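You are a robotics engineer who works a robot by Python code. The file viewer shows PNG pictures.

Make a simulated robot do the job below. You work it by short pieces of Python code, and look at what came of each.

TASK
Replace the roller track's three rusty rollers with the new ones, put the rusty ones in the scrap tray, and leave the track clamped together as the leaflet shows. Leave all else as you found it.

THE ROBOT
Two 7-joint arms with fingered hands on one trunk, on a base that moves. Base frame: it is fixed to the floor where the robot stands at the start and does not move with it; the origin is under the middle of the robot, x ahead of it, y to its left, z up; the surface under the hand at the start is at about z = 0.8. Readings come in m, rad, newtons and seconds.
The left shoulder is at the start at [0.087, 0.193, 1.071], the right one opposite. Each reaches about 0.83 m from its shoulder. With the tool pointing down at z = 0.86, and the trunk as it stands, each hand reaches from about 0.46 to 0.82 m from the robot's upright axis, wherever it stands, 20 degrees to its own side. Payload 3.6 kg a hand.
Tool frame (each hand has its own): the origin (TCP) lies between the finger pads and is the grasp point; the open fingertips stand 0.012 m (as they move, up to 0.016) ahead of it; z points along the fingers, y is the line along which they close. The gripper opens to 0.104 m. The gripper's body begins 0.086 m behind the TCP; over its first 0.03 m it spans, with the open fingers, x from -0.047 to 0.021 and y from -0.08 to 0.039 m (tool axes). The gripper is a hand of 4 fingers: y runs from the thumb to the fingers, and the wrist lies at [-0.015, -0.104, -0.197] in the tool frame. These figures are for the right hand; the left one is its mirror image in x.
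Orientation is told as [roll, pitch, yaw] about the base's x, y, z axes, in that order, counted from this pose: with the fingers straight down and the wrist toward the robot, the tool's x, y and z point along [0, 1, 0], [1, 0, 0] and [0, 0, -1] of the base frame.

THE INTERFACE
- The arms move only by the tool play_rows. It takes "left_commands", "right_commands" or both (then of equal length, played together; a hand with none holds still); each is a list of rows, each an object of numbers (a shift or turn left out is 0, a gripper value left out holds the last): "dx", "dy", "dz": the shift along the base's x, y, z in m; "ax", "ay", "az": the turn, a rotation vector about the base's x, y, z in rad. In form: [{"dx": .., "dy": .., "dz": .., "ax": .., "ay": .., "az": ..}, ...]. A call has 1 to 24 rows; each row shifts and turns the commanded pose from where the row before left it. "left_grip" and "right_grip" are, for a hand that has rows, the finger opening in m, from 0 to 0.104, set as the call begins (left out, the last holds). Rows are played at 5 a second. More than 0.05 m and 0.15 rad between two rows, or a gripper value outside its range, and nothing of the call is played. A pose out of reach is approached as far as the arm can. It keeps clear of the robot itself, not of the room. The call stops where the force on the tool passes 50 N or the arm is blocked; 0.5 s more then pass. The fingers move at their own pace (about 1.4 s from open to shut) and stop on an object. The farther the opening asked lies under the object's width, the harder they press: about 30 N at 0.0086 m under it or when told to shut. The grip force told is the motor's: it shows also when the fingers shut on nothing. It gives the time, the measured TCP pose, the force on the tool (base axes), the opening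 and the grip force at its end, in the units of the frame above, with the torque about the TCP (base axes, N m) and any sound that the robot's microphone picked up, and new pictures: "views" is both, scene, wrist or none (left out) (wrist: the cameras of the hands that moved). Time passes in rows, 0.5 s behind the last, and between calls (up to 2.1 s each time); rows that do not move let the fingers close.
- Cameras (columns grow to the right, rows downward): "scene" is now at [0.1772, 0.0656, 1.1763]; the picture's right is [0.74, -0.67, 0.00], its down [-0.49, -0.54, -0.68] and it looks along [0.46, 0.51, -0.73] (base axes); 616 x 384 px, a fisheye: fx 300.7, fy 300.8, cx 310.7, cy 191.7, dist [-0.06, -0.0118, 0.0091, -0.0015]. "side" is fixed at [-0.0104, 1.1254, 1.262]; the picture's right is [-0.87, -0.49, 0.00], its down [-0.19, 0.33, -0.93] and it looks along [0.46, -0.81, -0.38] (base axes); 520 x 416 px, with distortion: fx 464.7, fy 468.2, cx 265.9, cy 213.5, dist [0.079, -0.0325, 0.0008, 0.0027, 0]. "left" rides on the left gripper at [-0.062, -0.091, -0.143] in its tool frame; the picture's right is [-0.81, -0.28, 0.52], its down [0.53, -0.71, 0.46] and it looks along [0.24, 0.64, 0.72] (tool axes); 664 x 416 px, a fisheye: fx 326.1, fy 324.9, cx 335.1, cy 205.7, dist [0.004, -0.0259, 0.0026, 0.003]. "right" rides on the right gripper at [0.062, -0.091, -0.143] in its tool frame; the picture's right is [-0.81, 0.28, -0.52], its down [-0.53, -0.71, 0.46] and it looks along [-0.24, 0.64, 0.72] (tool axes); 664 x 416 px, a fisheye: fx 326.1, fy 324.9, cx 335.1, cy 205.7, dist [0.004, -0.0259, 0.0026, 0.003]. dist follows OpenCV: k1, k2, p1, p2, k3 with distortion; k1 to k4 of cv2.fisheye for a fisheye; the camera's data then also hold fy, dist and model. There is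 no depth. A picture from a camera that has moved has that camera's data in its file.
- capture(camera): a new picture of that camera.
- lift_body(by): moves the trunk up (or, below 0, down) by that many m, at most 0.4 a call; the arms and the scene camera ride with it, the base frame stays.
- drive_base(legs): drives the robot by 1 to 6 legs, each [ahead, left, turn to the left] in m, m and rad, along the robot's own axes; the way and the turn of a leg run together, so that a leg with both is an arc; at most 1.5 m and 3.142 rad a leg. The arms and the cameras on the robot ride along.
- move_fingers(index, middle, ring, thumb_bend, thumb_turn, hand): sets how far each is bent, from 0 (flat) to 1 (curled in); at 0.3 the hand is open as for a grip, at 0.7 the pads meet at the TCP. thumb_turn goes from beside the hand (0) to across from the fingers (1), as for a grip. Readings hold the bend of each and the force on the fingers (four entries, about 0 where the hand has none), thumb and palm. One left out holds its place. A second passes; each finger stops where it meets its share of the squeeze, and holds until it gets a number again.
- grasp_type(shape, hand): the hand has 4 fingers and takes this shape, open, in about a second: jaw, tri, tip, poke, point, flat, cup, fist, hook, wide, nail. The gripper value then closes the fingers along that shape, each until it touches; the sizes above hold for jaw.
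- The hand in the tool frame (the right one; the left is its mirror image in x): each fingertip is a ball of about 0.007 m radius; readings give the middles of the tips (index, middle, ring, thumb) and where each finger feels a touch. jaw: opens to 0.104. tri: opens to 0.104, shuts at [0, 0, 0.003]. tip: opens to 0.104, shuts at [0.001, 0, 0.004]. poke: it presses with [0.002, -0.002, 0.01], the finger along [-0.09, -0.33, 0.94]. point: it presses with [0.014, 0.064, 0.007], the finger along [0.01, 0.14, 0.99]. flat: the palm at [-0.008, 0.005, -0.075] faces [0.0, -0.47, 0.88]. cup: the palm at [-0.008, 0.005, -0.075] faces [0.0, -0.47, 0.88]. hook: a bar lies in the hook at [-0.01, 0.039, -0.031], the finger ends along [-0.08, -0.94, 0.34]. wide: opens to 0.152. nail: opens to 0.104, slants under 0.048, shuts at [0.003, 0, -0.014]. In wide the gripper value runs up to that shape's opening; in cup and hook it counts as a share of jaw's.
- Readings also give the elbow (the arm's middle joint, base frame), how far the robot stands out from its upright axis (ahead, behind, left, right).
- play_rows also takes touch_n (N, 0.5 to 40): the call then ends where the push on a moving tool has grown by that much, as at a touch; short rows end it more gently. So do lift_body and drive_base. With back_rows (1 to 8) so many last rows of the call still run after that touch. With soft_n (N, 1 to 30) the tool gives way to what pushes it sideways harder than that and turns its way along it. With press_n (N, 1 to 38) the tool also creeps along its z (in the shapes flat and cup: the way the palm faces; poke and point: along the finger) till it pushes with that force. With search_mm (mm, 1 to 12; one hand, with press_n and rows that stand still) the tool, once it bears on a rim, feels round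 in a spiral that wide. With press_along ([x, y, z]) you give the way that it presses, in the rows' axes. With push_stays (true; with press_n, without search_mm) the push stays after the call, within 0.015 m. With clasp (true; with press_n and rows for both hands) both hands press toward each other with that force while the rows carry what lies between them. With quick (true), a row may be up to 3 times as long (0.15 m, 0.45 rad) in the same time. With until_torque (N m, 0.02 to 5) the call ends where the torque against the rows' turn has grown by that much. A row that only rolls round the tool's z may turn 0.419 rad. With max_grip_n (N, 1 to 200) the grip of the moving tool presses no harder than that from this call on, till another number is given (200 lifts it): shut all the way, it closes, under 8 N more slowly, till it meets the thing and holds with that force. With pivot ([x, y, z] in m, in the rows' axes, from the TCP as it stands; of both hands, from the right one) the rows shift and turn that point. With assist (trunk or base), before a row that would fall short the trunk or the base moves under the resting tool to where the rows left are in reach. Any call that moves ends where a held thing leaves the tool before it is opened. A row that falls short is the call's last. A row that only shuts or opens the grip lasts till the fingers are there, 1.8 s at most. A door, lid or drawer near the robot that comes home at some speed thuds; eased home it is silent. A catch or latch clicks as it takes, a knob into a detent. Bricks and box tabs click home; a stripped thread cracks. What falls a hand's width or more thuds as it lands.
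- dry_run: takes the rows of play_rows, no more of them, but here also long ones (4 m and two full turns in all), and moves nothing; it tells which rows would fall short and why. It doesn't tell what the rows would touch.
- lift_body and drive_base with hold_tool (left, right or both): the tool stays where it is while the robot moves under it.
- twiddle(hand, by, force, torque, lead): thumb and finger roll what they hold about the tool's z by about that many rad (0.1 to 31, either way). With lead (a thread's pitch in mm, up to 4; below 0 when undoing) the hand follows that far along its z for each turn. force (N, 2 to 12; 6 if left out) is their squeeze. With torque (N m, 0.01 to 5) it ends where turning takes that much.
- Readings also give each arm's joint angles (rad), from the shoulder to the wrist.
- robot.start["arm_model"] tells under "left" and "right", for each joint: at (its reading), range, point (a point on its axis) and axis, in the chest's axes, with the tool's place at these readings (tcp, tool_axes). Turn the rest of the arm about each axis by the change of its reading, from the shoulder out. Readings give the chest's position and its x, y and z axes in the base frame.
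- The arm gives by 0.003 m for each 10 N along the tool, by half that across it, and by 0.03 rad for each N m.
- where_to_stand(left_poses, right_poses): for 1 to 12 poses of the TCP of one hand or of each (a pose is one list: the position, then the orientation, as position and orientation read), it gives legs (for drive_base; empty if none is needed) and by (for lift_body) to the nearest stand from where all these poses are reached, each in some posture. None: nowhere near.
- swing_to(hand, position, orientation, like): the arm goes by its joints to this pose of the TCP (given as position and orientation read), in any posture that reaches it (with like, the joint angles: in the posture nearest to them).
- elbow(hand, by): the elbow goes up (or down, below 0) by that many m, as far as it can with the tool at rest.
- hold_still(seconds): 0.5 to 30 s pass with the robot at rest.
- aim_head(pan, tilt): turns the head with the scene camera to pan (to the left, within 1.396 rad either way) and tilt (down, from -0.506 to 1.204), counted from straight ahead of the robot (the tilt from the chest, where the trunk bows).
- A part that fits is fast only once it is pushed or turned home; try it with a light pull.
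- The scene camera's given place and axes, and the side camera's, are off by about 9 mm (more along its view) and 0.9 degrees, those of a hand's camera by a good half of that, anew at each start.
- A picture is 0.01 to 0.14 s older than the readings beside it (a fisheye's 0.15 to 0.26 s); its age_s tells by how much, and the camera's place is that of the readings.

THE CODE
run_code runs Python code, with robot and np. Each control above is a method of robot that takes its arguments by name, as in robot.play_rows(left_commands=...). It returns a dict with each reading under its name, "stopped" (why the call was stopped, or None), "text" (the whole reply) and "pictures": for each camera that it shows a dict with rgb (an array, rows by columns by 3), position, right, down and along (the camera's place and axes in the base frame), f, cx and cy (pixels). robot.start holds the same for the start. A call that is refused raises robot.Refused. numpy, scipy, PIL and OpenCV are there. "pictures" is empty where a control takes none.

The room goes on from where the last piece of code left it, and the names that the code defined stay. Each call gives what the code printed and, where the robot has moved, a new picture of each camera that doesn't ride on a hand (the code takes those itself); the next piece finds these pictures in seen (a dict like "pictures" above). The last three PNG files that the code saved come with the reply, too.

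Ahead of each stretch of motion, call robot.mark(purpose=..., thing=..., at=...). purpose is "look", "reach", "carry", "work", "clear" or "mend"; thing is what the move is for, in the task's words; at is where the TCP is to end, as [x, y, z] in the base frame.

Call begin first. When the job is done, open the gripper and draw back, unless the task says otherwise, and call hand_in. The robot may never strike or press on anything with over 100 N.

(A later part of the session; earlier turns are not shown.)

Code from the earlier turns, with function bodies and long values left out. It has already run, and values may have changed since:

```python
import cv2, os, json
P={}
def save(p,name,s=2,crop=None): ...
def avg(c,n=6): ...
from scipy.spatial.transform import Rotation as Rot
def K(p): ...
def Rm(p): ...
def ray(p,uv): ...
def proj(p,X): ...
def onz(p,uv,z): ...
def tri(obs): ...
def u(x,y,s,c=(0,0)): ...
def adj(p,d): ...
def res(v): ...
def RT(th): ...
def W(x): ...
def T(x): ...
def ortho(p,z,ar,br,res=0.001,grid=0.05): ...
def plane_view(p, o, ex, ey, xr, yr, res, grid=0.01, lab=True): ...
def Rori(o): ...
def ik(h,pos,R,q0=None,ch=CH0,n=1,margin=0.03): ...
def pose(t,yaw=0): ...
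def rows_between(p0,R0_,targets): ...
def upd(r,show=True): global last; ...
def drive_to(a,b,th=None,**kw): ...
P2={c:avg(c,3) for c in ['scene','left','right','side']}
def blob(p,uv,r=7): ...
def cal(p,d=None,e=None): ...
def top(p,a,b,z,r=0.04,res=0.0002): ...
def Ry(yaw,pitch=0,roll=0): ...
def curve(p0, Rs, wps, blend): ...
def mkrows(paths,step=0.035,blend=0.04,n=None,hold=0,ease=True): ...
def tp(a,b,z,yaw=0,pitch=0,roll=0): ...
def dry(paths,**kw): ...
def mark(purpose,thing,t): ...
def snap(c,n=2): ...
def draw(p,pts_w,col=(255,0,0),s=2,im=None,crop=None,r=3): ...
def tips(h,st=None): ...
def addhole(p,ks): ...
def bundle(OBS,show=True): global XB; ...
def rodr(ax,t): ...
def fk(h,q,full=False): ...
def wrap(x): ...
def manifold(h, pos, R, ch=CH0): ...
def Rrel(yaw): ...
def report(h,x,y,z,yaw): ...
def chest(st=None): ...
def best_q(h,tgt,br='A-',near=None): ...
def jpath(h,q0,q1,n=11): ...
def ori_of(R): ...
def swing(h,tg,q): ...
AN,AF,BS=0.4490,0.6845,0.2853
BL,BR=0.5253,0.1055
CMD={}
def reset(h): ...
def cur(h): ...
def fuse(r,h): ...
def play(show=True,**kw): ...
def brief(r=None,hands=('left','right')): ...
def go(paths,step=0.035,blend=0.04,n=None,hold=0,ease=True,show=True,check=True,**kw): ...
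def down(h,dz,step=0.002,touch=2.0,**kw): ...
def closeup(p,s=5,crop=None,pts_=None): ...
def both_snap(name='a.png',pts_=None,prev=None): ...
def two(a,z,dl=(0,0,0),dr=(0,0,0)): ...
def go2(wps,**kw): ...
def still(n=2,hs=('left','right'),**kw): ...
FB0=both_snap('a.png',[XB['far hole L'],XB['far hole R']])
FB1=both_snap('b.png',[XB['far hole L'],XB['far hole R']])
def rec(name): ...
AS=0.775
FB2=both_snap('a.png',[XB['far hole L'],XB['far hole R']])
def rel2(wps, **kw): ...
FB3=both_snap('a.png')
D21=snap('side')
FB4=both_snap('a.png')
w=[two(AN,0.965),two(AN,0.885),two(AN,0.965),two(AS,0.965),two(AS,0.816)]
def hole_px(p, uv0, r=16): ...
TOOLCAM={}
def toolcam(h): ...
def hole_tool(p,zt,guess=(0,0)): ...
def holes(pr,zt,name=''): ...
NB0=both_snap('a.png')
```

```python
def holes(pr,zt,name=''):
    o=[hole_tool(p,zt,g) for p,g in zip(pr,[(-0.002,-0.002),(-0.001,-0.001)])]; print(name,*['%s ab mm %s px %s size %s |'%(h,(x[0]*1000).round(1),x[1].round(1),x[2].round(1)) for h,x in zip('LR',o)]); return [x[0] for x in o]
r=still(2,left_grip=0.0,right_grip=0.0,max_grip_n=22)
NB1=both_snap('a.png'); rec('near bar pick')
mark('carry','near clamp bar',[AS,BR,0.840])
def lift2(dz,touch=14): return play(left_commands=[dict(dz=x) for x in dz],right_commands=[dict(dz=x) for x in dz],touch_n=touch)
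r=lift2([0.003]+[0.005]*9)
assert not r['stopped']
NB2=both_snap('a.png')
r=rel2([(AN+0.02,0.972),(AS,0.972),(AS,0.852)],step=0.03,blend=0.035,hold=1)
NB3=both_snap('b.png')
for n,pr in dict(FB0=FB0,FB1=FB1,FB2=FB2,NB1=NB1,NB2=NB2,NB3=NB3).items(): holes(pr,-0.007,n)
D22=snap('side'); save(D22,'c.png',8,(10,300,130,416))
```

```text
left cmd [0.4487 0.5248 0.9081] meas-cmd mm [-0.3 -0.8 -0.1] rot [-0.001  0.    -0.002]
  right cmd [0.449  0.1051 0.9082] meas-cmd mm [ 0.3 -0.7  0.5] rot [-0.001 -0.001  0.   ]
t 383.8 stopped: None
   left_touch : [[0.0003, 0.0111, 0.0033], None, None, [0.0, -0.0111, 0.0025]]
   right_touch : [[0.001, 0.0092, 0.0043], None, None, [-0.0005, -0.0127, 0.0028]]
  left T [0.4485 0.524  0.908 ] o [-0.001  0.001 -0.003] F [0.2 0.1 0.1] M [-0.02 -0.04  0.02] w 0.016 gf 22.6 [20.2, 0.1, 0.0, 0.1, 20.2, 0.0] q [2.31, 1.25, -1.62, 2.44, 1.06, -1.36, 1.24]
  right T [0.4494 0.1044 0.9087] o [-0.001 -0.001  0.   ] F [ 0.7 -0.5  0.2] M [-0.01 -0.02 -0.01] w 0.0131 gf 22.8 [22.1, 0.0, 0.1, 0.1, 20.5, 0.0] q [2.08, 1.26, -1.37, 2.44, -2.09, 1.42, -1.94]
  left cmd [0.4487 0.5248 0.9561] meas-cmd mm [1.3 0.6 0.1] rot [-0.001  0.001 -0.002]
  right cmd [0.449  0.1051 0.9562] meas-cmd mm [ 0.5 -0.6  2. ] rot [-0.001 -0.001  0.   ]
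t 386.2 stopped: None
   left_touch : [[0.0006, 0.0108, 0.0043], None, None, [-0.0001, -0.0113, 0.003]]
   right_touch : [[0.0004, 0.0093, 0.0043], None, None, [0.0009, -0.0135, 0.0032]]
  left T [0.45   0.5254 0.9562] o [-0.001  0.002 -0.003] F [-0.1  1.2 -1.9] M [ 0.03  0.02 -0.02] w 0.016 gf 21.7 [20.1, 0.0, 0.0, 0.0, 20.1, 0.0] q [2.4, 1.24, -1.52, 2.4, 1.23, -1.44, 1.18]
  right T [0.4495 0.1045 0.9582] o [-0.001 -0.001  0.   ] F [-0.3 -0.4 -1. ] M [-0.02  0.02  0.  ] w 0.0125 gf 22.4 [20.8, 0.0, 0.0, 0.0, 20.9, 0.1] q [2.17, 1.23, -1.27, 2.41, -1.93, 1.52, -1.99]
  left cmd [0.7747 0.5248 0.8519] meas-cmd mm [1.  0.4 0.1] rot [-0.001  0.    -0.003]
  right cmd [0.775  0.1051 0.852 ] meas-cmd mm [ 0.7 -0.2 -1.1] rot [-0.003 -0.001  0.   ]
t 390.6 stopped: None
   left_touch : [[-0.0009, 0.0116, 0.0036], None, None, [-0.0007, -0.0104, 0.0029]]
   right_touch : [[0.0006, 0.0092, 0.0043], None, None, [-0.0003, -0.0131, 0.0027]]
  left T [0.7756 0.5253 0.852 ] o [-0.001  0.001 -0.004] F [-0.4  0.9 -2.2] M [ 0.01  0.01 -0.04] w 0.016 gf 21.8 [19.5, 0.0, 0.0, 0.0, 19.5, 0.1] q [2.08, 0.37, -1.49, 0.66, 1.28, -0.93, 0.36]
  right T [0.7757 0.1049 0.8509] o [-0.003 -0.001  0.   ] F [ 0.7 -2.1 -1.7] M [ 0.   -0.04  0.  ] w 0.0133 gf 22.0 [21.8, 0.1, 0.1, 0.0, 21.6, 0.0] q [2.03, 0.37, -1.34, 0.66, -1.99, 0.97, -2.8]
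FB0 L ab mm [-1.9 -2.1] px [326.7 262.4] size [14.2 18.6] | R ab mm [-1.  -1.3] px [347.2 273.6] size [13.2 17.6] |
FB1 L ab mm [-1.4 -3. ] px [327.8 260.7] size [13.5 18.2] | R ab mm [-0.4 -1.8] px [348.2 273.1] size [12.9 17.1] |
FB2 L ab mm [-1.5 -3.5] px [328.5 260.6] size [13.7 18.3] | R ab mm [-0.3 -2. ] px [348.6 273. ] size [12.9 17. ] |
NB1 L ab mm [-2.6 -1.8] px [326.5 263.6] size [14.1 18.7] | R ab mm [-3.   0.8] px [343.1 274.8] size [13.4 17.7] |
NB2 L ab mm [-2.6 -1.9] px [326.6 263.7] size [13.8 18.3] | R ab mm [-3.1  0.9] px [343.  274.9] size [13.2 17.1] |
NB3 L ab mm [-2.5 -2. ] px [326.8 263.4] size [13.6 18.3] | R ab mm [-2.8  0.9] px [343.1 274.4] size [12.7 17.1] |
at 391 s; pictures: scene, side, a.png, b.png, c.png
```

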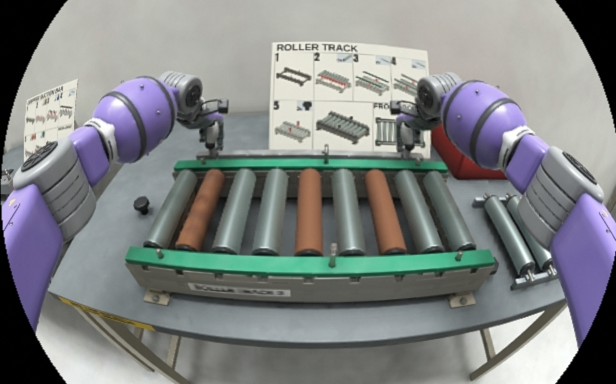

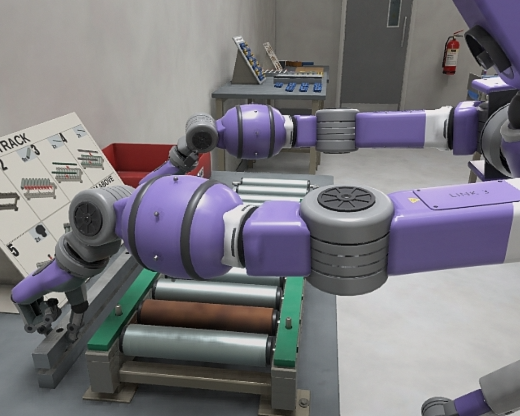

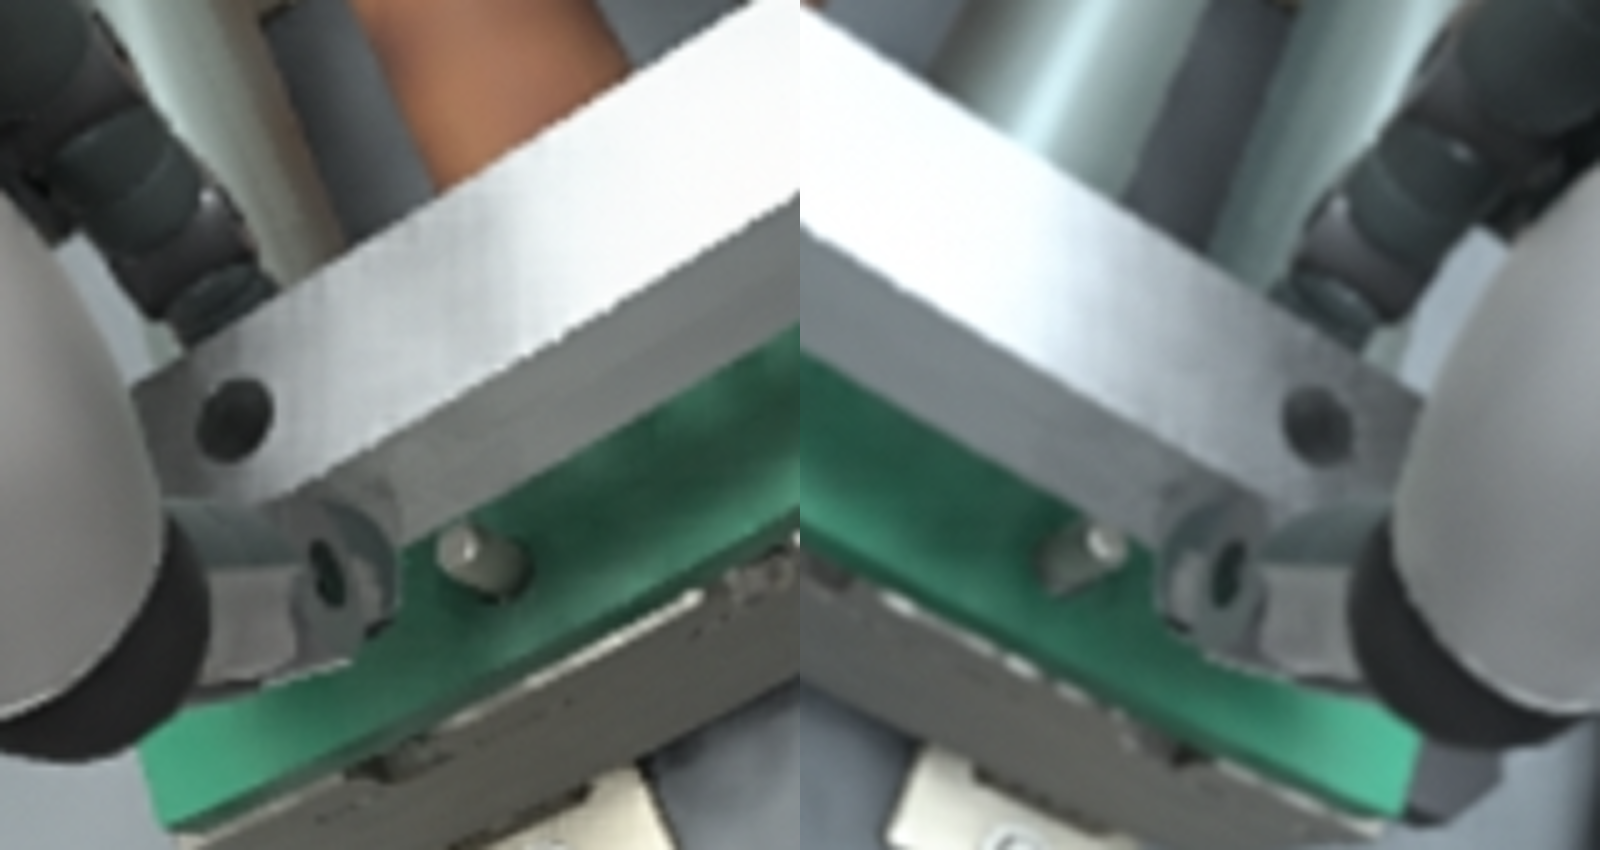

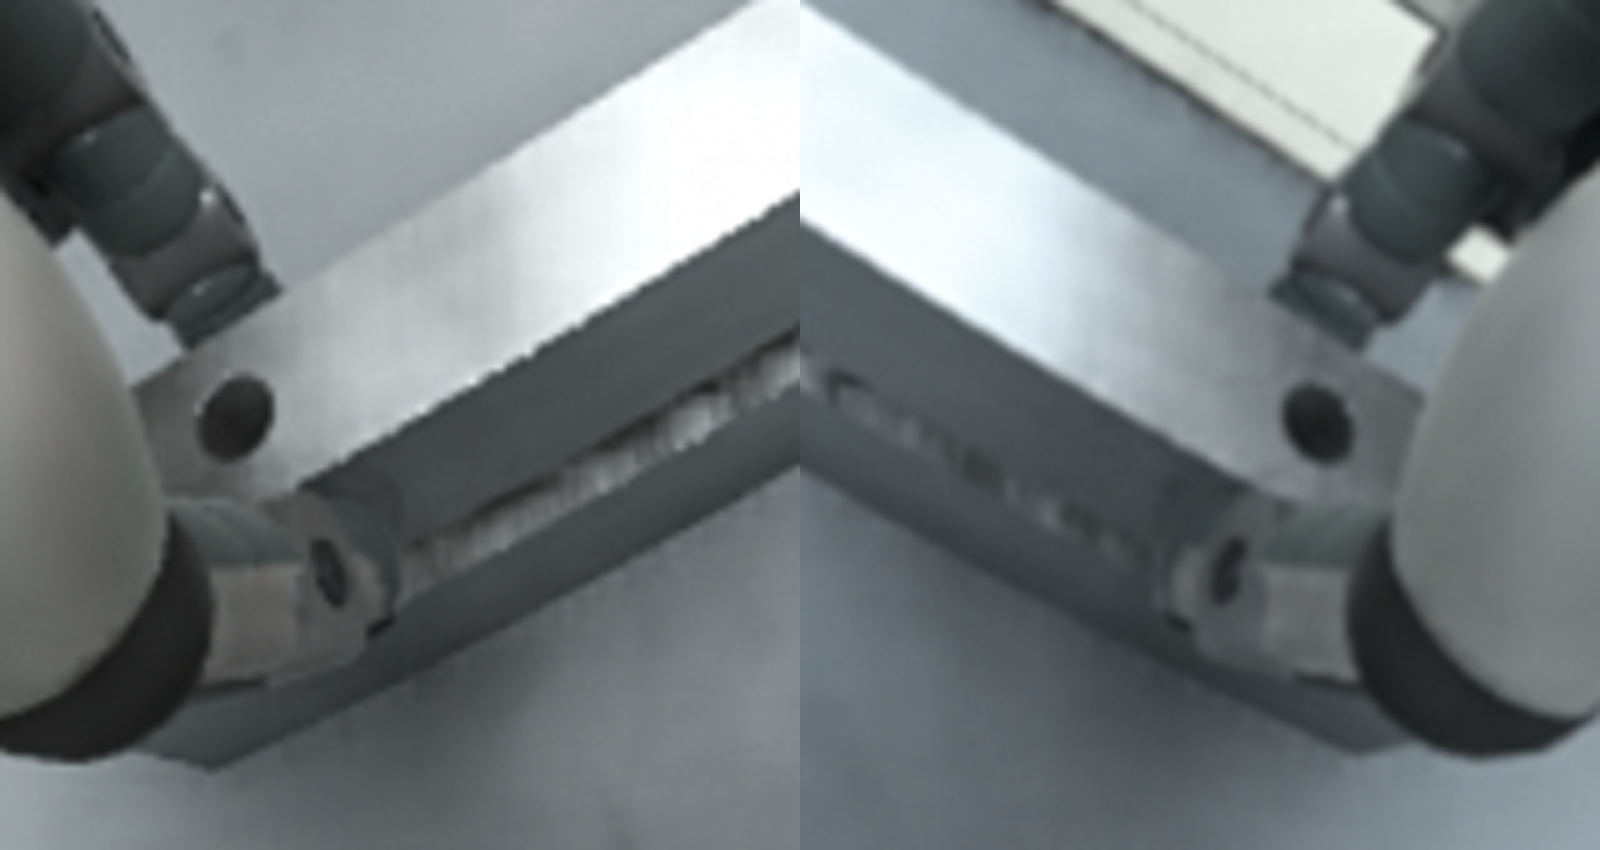

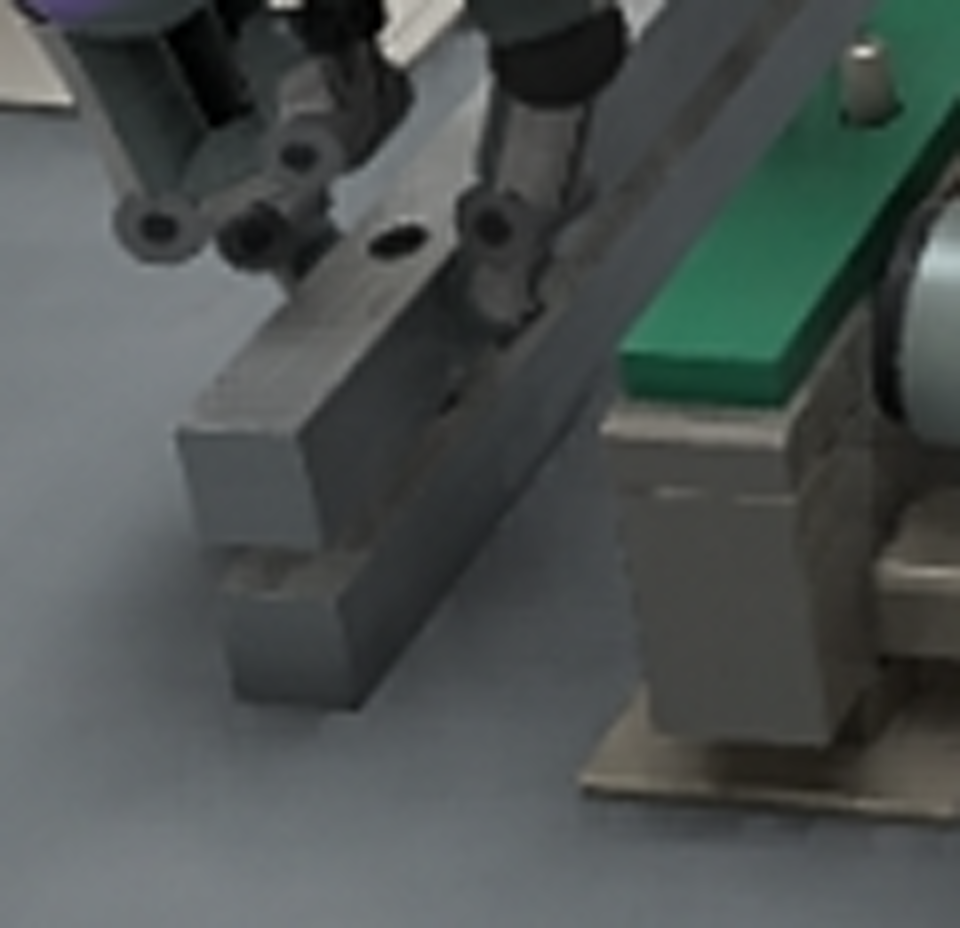

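```python
def descend2(steps,touch=2.5,dl=(0,0),dr=(0,0),nlat=2,**kw):
    rows={}
    for h,d in [('left',dl),('right',dr)]:
        w=W([d[0],d[1],0])/nlat
        rows[h+'_commands']=[dict(dz=-float(s),dx=float(w[0]) if i<nlat else 0.0,dy=float(w[1]) if i<nlat else 0.0) for i,s in enumerate(steps)]
    return play(**rows,touch_n=touch,**kw)
r=descend2([0.004,0.003]+[0.002]*5,dl=(0.0018,0),dr=(0.0025,0))
NB4=both_snap('a.png'); holes(NB4,-0.007,'NB4')
```

```text
left cmd [0.7765 0.5248 0.8405] meas-cmd mm [1.5 0.2 0. ] rot [-0.001  0.    -0.003]
  right cmd [0.7775 0.1051 0.8411] meas-cmd mm [0.6 0.3 0. ] rot [-0.001 -0.001  0.   ]
t 392.3 stopped: stopped in row 6 (right hand): the force on the tool changed by as much as was asked; the commanded pose now lies on the row's line, as far along as the tool got
   left_touch : [[-0.0013, 0.0111, 0.004], None, None, [-0.0018, -0.0118, 0.0028]]
   right_touch : [[0.0013, 0.0088, 0.0044], None, None, [0.0001, -0.0125, 0.0032]]
  left T [0.7779 0.5251 0.8405] o [-0.001  0.001 -0.004] F [-0.4 -0.1 -2.2] M [-0.01  0.03 -0.01] w 0.016 gf 22.1 [19.5, 0.0, 0.1, 0.0, 19.6, 0.1] q [2.06, 0.35, -1.48, 0.62, 1.27, -0.91, 0.34]
  right T [0.7781 0.1054 0.8411] o [-0.001 -0.001  0.   ] F [-0.2 -0.9 -1. ] M [-0.01  0.   -0.01] w 0.0133 gf 22.1 [21.7, 0.1, 0.1, 0.1, 21.8, 0.1] q [2.02, 0.35, -1.34, 0.62, -1.99, 0.95, -2.82]
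NB4 L ab mm [-2.5 -2. ] px [326.8 263.4] size [13.7 18.2] | R ab mm [-2.8  0.9] px [343.1 274.3] size [12.9 17.2] |
at 392 s; pictures: scene, side, a.png
```

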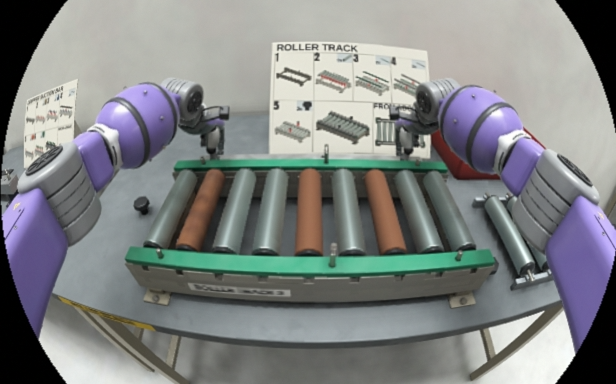

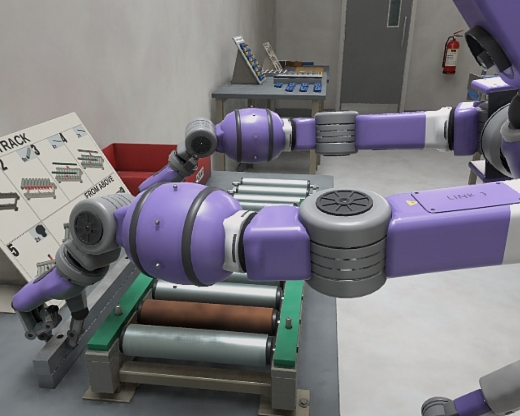

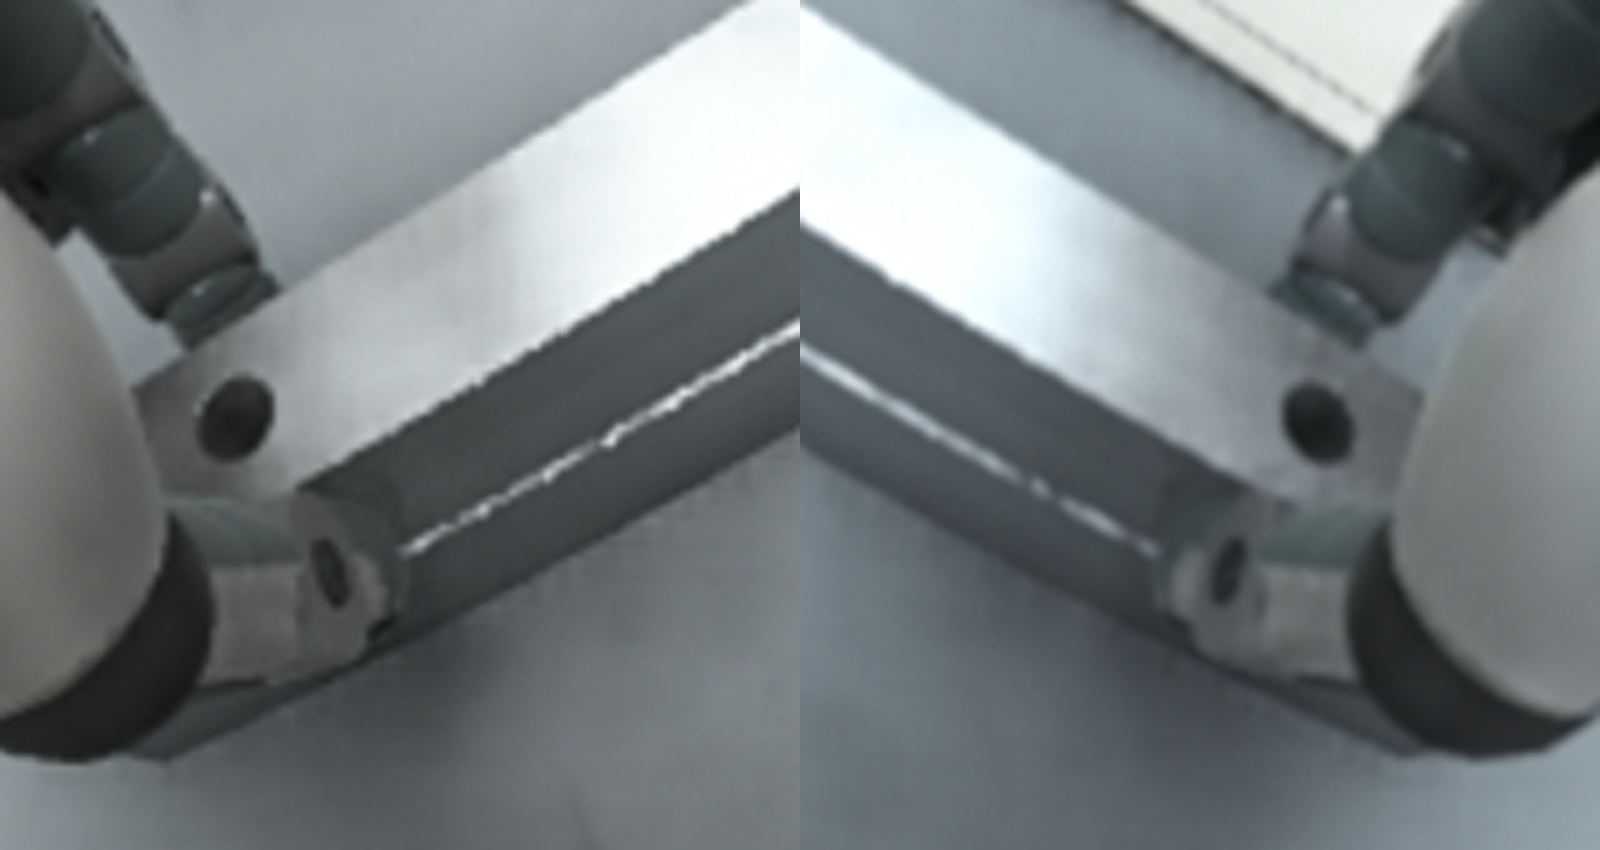

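```python
rec('near bar set')
mark('clear','near clamp bar',[AS,BR,0.93])
r=still(2,left_grip=0.042,right_grip=0.042,show=False)
NB5=both_snap('a.png'); holes(NB5,-0.007,'NB5')
mark('reach','far green strip',[AF,BR,0.891])
r=go2([(AS,0.94),(AF,0.94),(AF,0.908)],step=0.025,blend=0.025)
r=down(['left','right'],0.017,0.0045,3.0)
FS0=both_snap('b.png')
D23=snap('side'); save(D23,'c.png',8,(50,260,170,376))
```

```text
NB5 L ab mm [-3.2 -1.8] px [326.8 264.7] size [13.8 18.4] | R ab mm [-3.3  1.5] px [342.  274.7] size [13.2 17.3] |
  left cmd [0.6847 0.5254 0.9079] meas-cmd mm [ 0.8  0.4 -0.3] rot [-0.001  0.001 -0.004]
  right cmd [0.6843 0.1055 0.9081] meas-cmd mm [-0.6 -0.1  0.3] rot [-0.003 -0.001  0.   ]
t 396.8 stopped: None
  left T [0.6853 0.5257 0.9077] o [-0.001  0.001 -0.004] F [-0.2 -0.7  0.9] M [-0.03 -0.02  0.01] w 0.0419 gf 0.0 [0.0, 0.1, 0.1, 0.0, 0.0, 0.0] q [2.16, 0.74, -1.5, 1.4, 1.14, -1.14, 0.74]
  right T [0.6839 0.1054 0.9083] o [-0.003 -0.001  0.   ] F [-0.4  0.2  0.1] M [-0.01  0.   -0.02] w 0.0423 gf 0.1 [0.0, 0.0, 0.1, 0.1, 0.0, 0.0] q [2.08, 0.73, -1.36, 1.41, -2.07, 1.2, -2.43]
  left cmd [0.6848 0.5255 0.891 ] meas-cmd mm [0.5 0.7 0.2] rot [-0.001  0.001 -0.003]
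  right cmd [0.6846 0.1053 0.8911] meas-cmd mm [ 1.1 -0.6  0. ] rot [-0.    -0.001  0.   ]
t 398.0 stopped: None
  left T [0.6852 0.526  0.8911] o [-0.001  0.001 -0.004] F [ 0.2 -0.3 -0.2] M [ 0.01 -0.04  0.  ] w 0.0419 gf 0.1 [0.1, 0.0, 0.0, 0.1, 0.0, 0.0] q [2.13, 0.74, -1.5, 1.41, 1.12, -1.12, 0.76]
  right T [0.6854 0.1049 0.8911] o [-0.001 -0.001  0.   ] F [-0.1 -0.1 -0.7] M [-0.02  0.01  0.02] w 0.0423 gf 0.0 [0.0, 0.1, 0.0, 0.1, 0.0, 0.0] q [2.05, 0.73, -1.37, 1.41, -2.09, 1.18, -2.42]
at 398 s; pictures: scene, side, a.png, b.png, c.png
```

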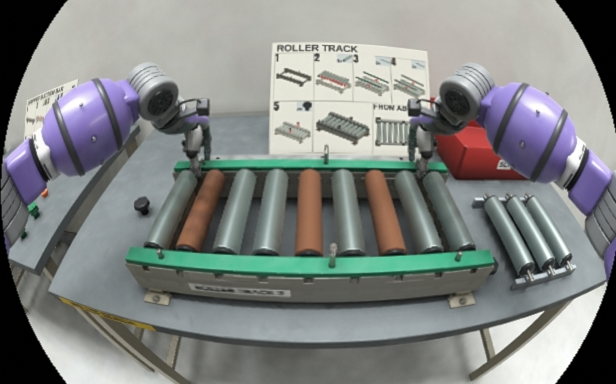

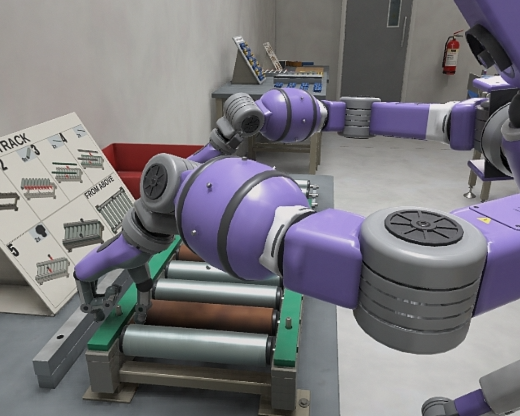

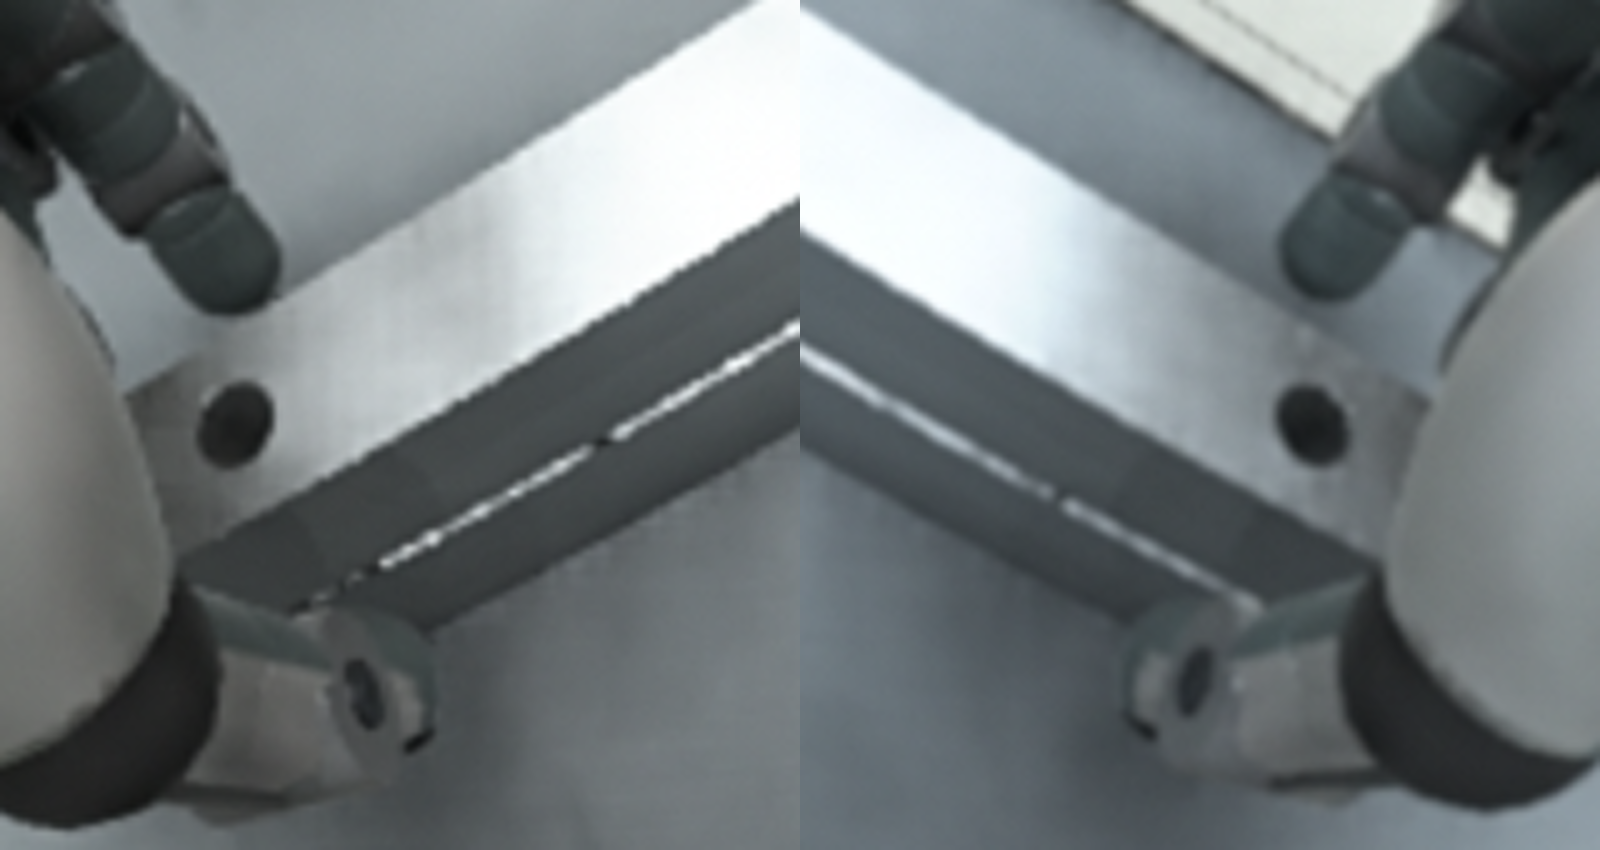

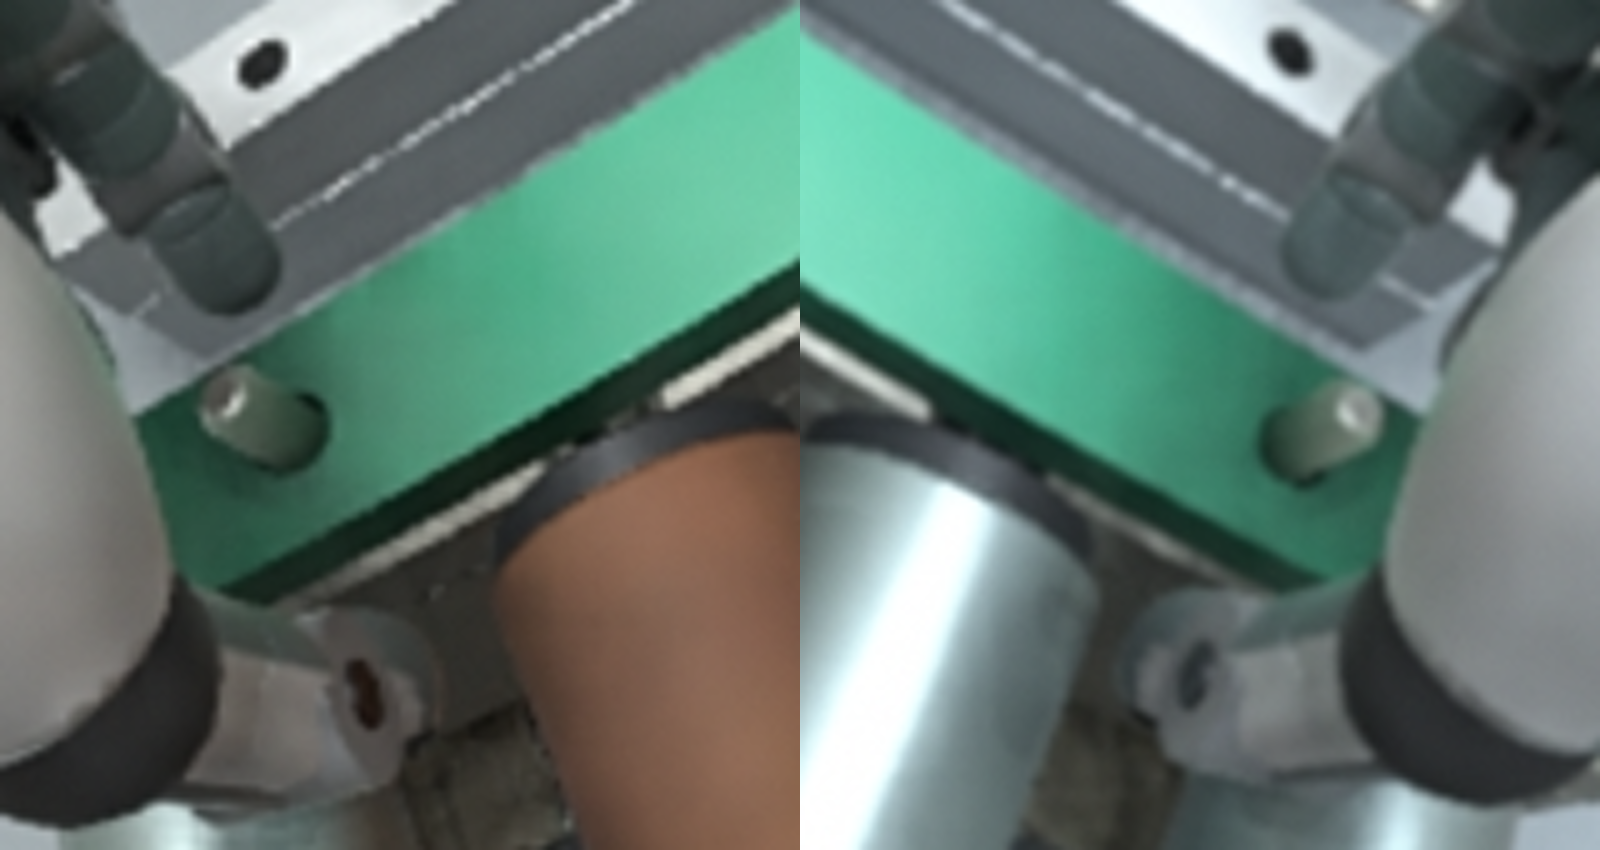

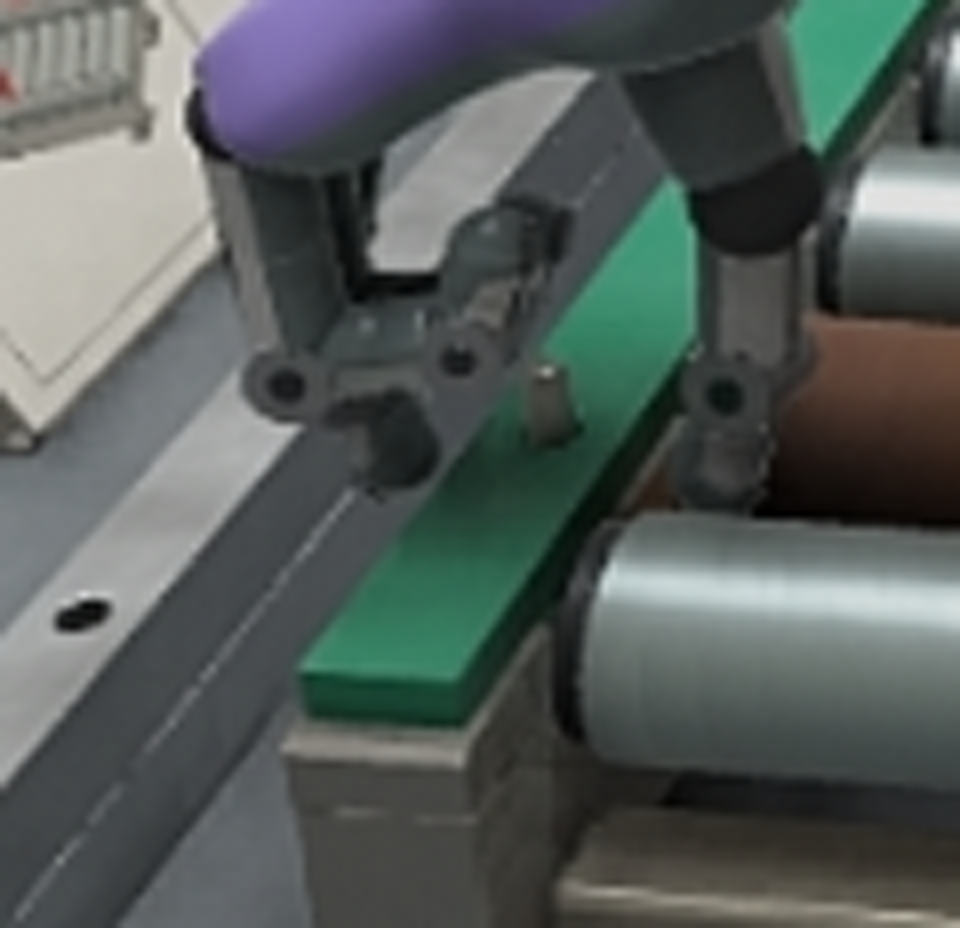

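```python
for h,uv in [('left',u(290,432,5,(280,180))),('right',u(1297-800,447,5,(240,190)))]:
    print(h,[(z,(onz(TOOLCAM[h],uv,z)[[1,0]]*1000).round(1)) for z in [-0.002,0,0.002,0.004]])
r=still(2,left_grip=0.0,right_grip=0.0,max_grip_n=12)
print(r['left_fingertips'],r['right_fingertips'])
FS1=both_snap('b.png')
D23=snap('side'); save(D23,'c.png',8,(50,260,170,376))
```

```text
left [(-0.002, array([-4.1, -5.2])), (0, array([-2.9, -4.4])), (0.002, array([-1.7, -3.6])), (0.004, array([-0.4, -2.7]))]
right [(-0.002, array([-3.6,  0.1])), (0, array([-2.5, -0.8])), (0.002, array([-1.3, -1.7])), (0.004, array([-0.1, -2.7]))]
  left cmd [0.6848 0.5255 0.891 ] meas-cmd mm [-0.   0.7  0.7] rot [-0.001  0.001 -0.002]
  right cmd [0.6846 0.1053 0.8911] meas-cmd mm [ 0.8 -0.7  0.1] rot [ 0.002 -0.002 -0.001]
t 399.9 stopped: None
   left_touch : [[-0.0004, 0.0128, 0.0043], None, None, [-0.0002, -0.0145, 0.0034]]
   right_touch : [[0.0018, 0.0132, 0.0039], None, None, [-0.0002, -0.013, 0.0027]]
  left T [0.6848 0.5262 0.8917] o [-0.001  0.001 -0.004] F [ 0.4 -0.   0.1] M [ 0.01 -0.05  0.01] w 0.0183 gf 12.2 [12.5, 0.0, 0.1, 0.0, 11.3, 0.1] q [2.13, 0.74, -1.5, 1.41, 1.12, -1.12, 0.76]
  right T [0.6854 0.1047 0.8912] o [ 0.001 -0.002 -0.001] F [ 0.1 -0.   0.2] M [-0.   -0.03 -0.03] w 0.0199 gf 12.1 [11.4, 0.0, 0.0, 0.1, 11.5, 0.0] q [2.05, 0.73, -1.37, 1.41, -2.09, 1.18, -2.42]
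[[-0.0003, 0.0179, 0.0037], [0.0081, -0.0035, -0.0541], [0.0248, -0.0073, -0.0618], [-0.0001, -0.0189, 0.0033]] [[0.0015, 0.0179, 0.0051], [-0.0092, -0.0025, -0.0545], [-0.0251, -0.0068, -0.0608], [0.0005, -0.0181, 0.0033]]
at 400 s; pictures: scene, side, b.png, c.png
```

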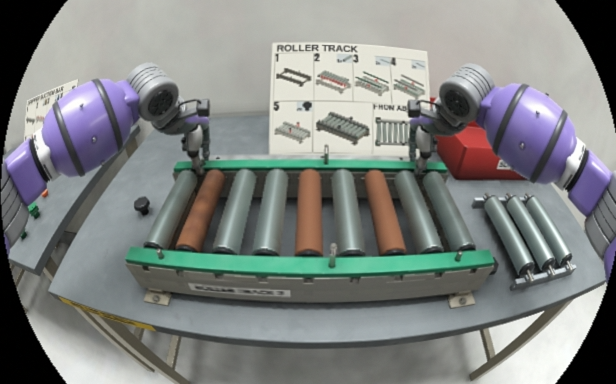

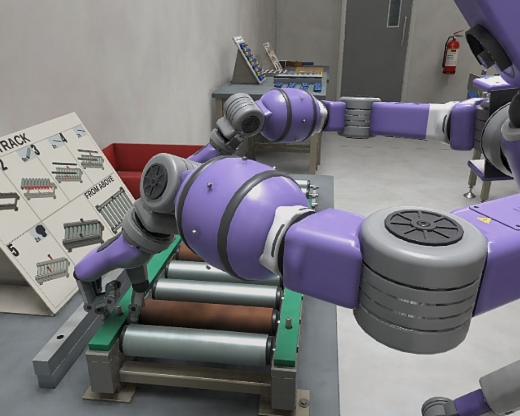

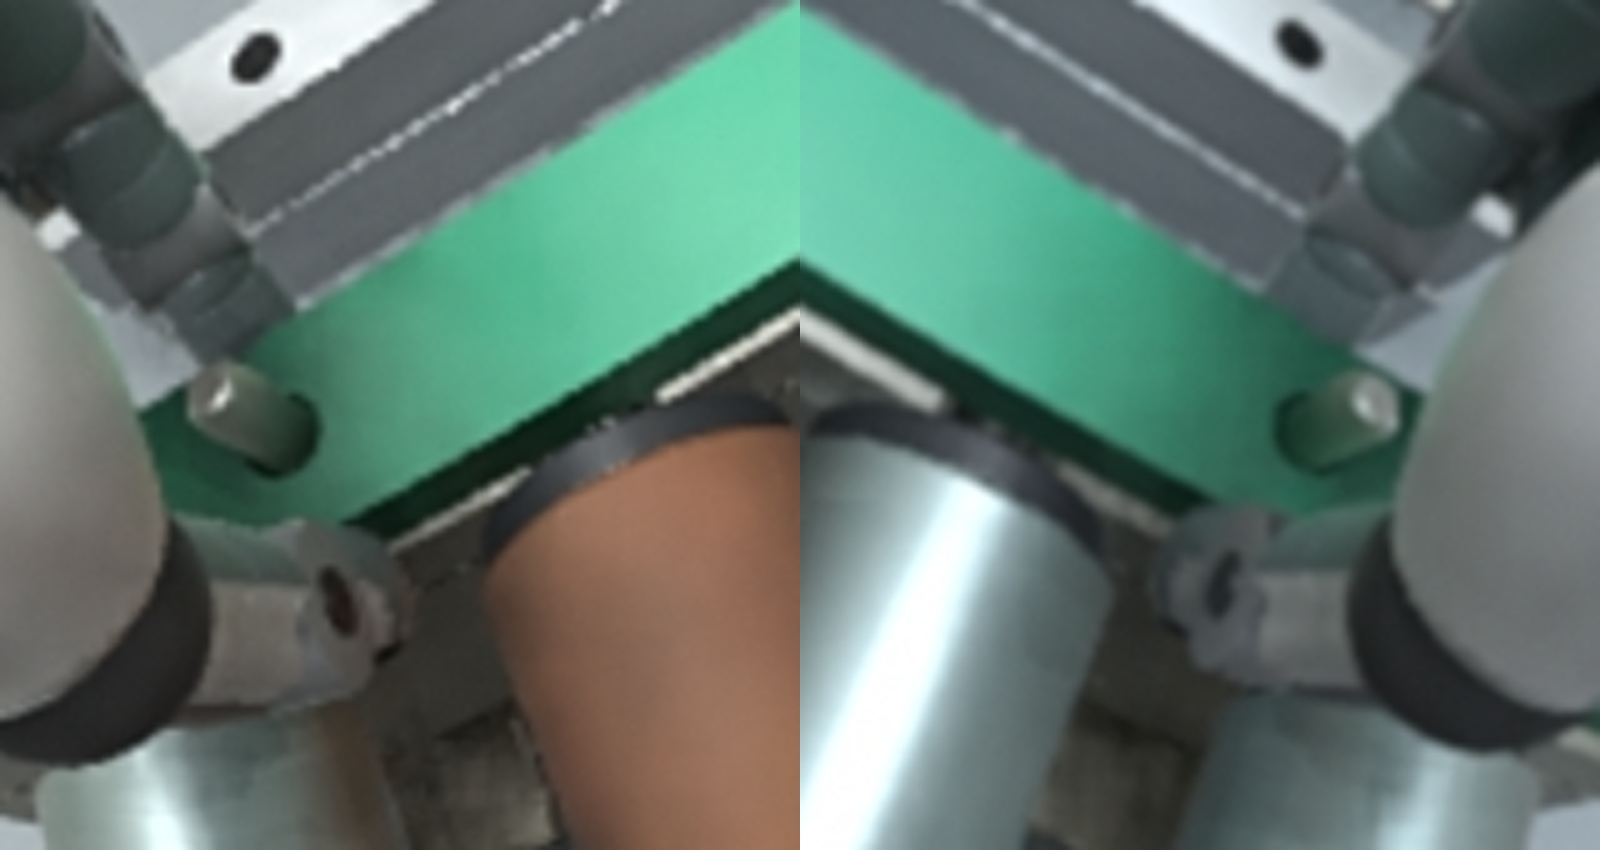

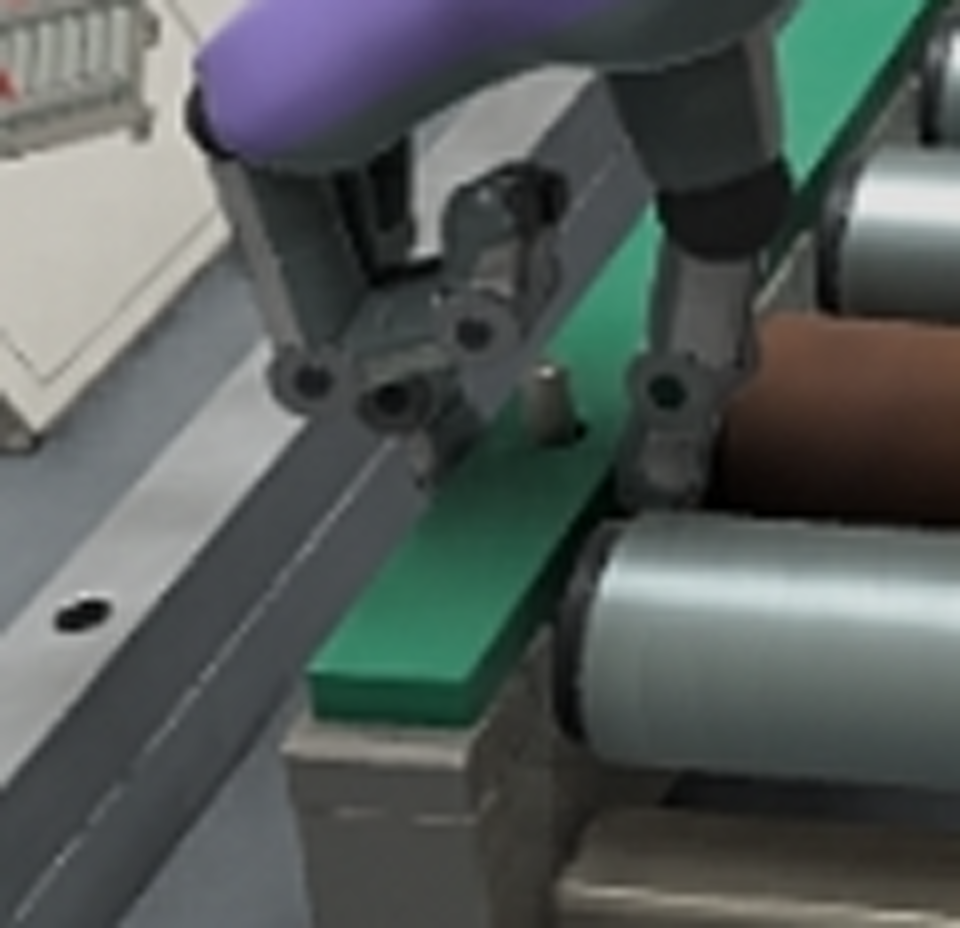

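```python
rec('far strip pick')
mark('carry','far green strip',[AS,BR,0.859])
r=lift2([0.003]+[0.005]*12,touch=8)
FS2=both_snap('b.png')
print(r['left_fingertips'],r['right_fingertips'])
S24=snap('scene'); save(S24,'a.png',2.5); save(FS2[1],'c.png',2)
```

```text
left cmd [0.6848 0.5255 0.954 ] meas-cmd mm [0.6 0.7 1.4] rot [-0.004 -0.     0.003]
  right cmd [0.6846 0.1053 0.9541] meas-cmd mm [ 0.7  0.  -0.1] rot [ 0.002 -0.002 -0.001]
t 402.9 stopped: None
   left_touch : [[0.0002, 0.0131, 0.0049], None, None, [0.0008, -0.0136, 0.0027]]
   right_touch : [[0.0006, 0.0131, 0.0039], None, None, [0.0011, -0.0134, 0.0032]]
  left T [0.6855 0.5262 0.9554] o [-0.004  0.     0.001] F [-0.1 -0.4 -1.5] M [ 0.03 -0.01  0.01] w 0.0182 gf 12.3 [11.5, 0.0, 0.0, 0.1, 11.6, 0.0] q [2.26, 0.72, -1.49, 1.37, 1.21, -1.22, 0.7]
  right T [0.6853 0.1054 0.954 ] o [ 0.001 -0.002 -0.001] F [-0.7  0.5 -1.4] M [ 0.01 -0.   -0.01] w 0.0197 gf 11.9 [11.3, 0.0, 0.0, 0.1, 11.2, 0.0] q [2.16, 0.71, -1.33, 1.38, -2.01, 1.29, -2.47]
[[-0.0003, 0.0179, 0.0037], [0.0078, -0.0033, -0.0593], [0.0252, -0.0041, -0.0658], [-0.0001, -0.0189, 0.0033]] [[0.0015, 0.0179, 0.0051], [-0.009, -0.0022, -0.0579], [-0.0246, -0.0054, -0.0659], [0.0008, -0.0182, 0.0036]]
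at 403 s; pictures: scene, side, b.png, a.png, c.png
```

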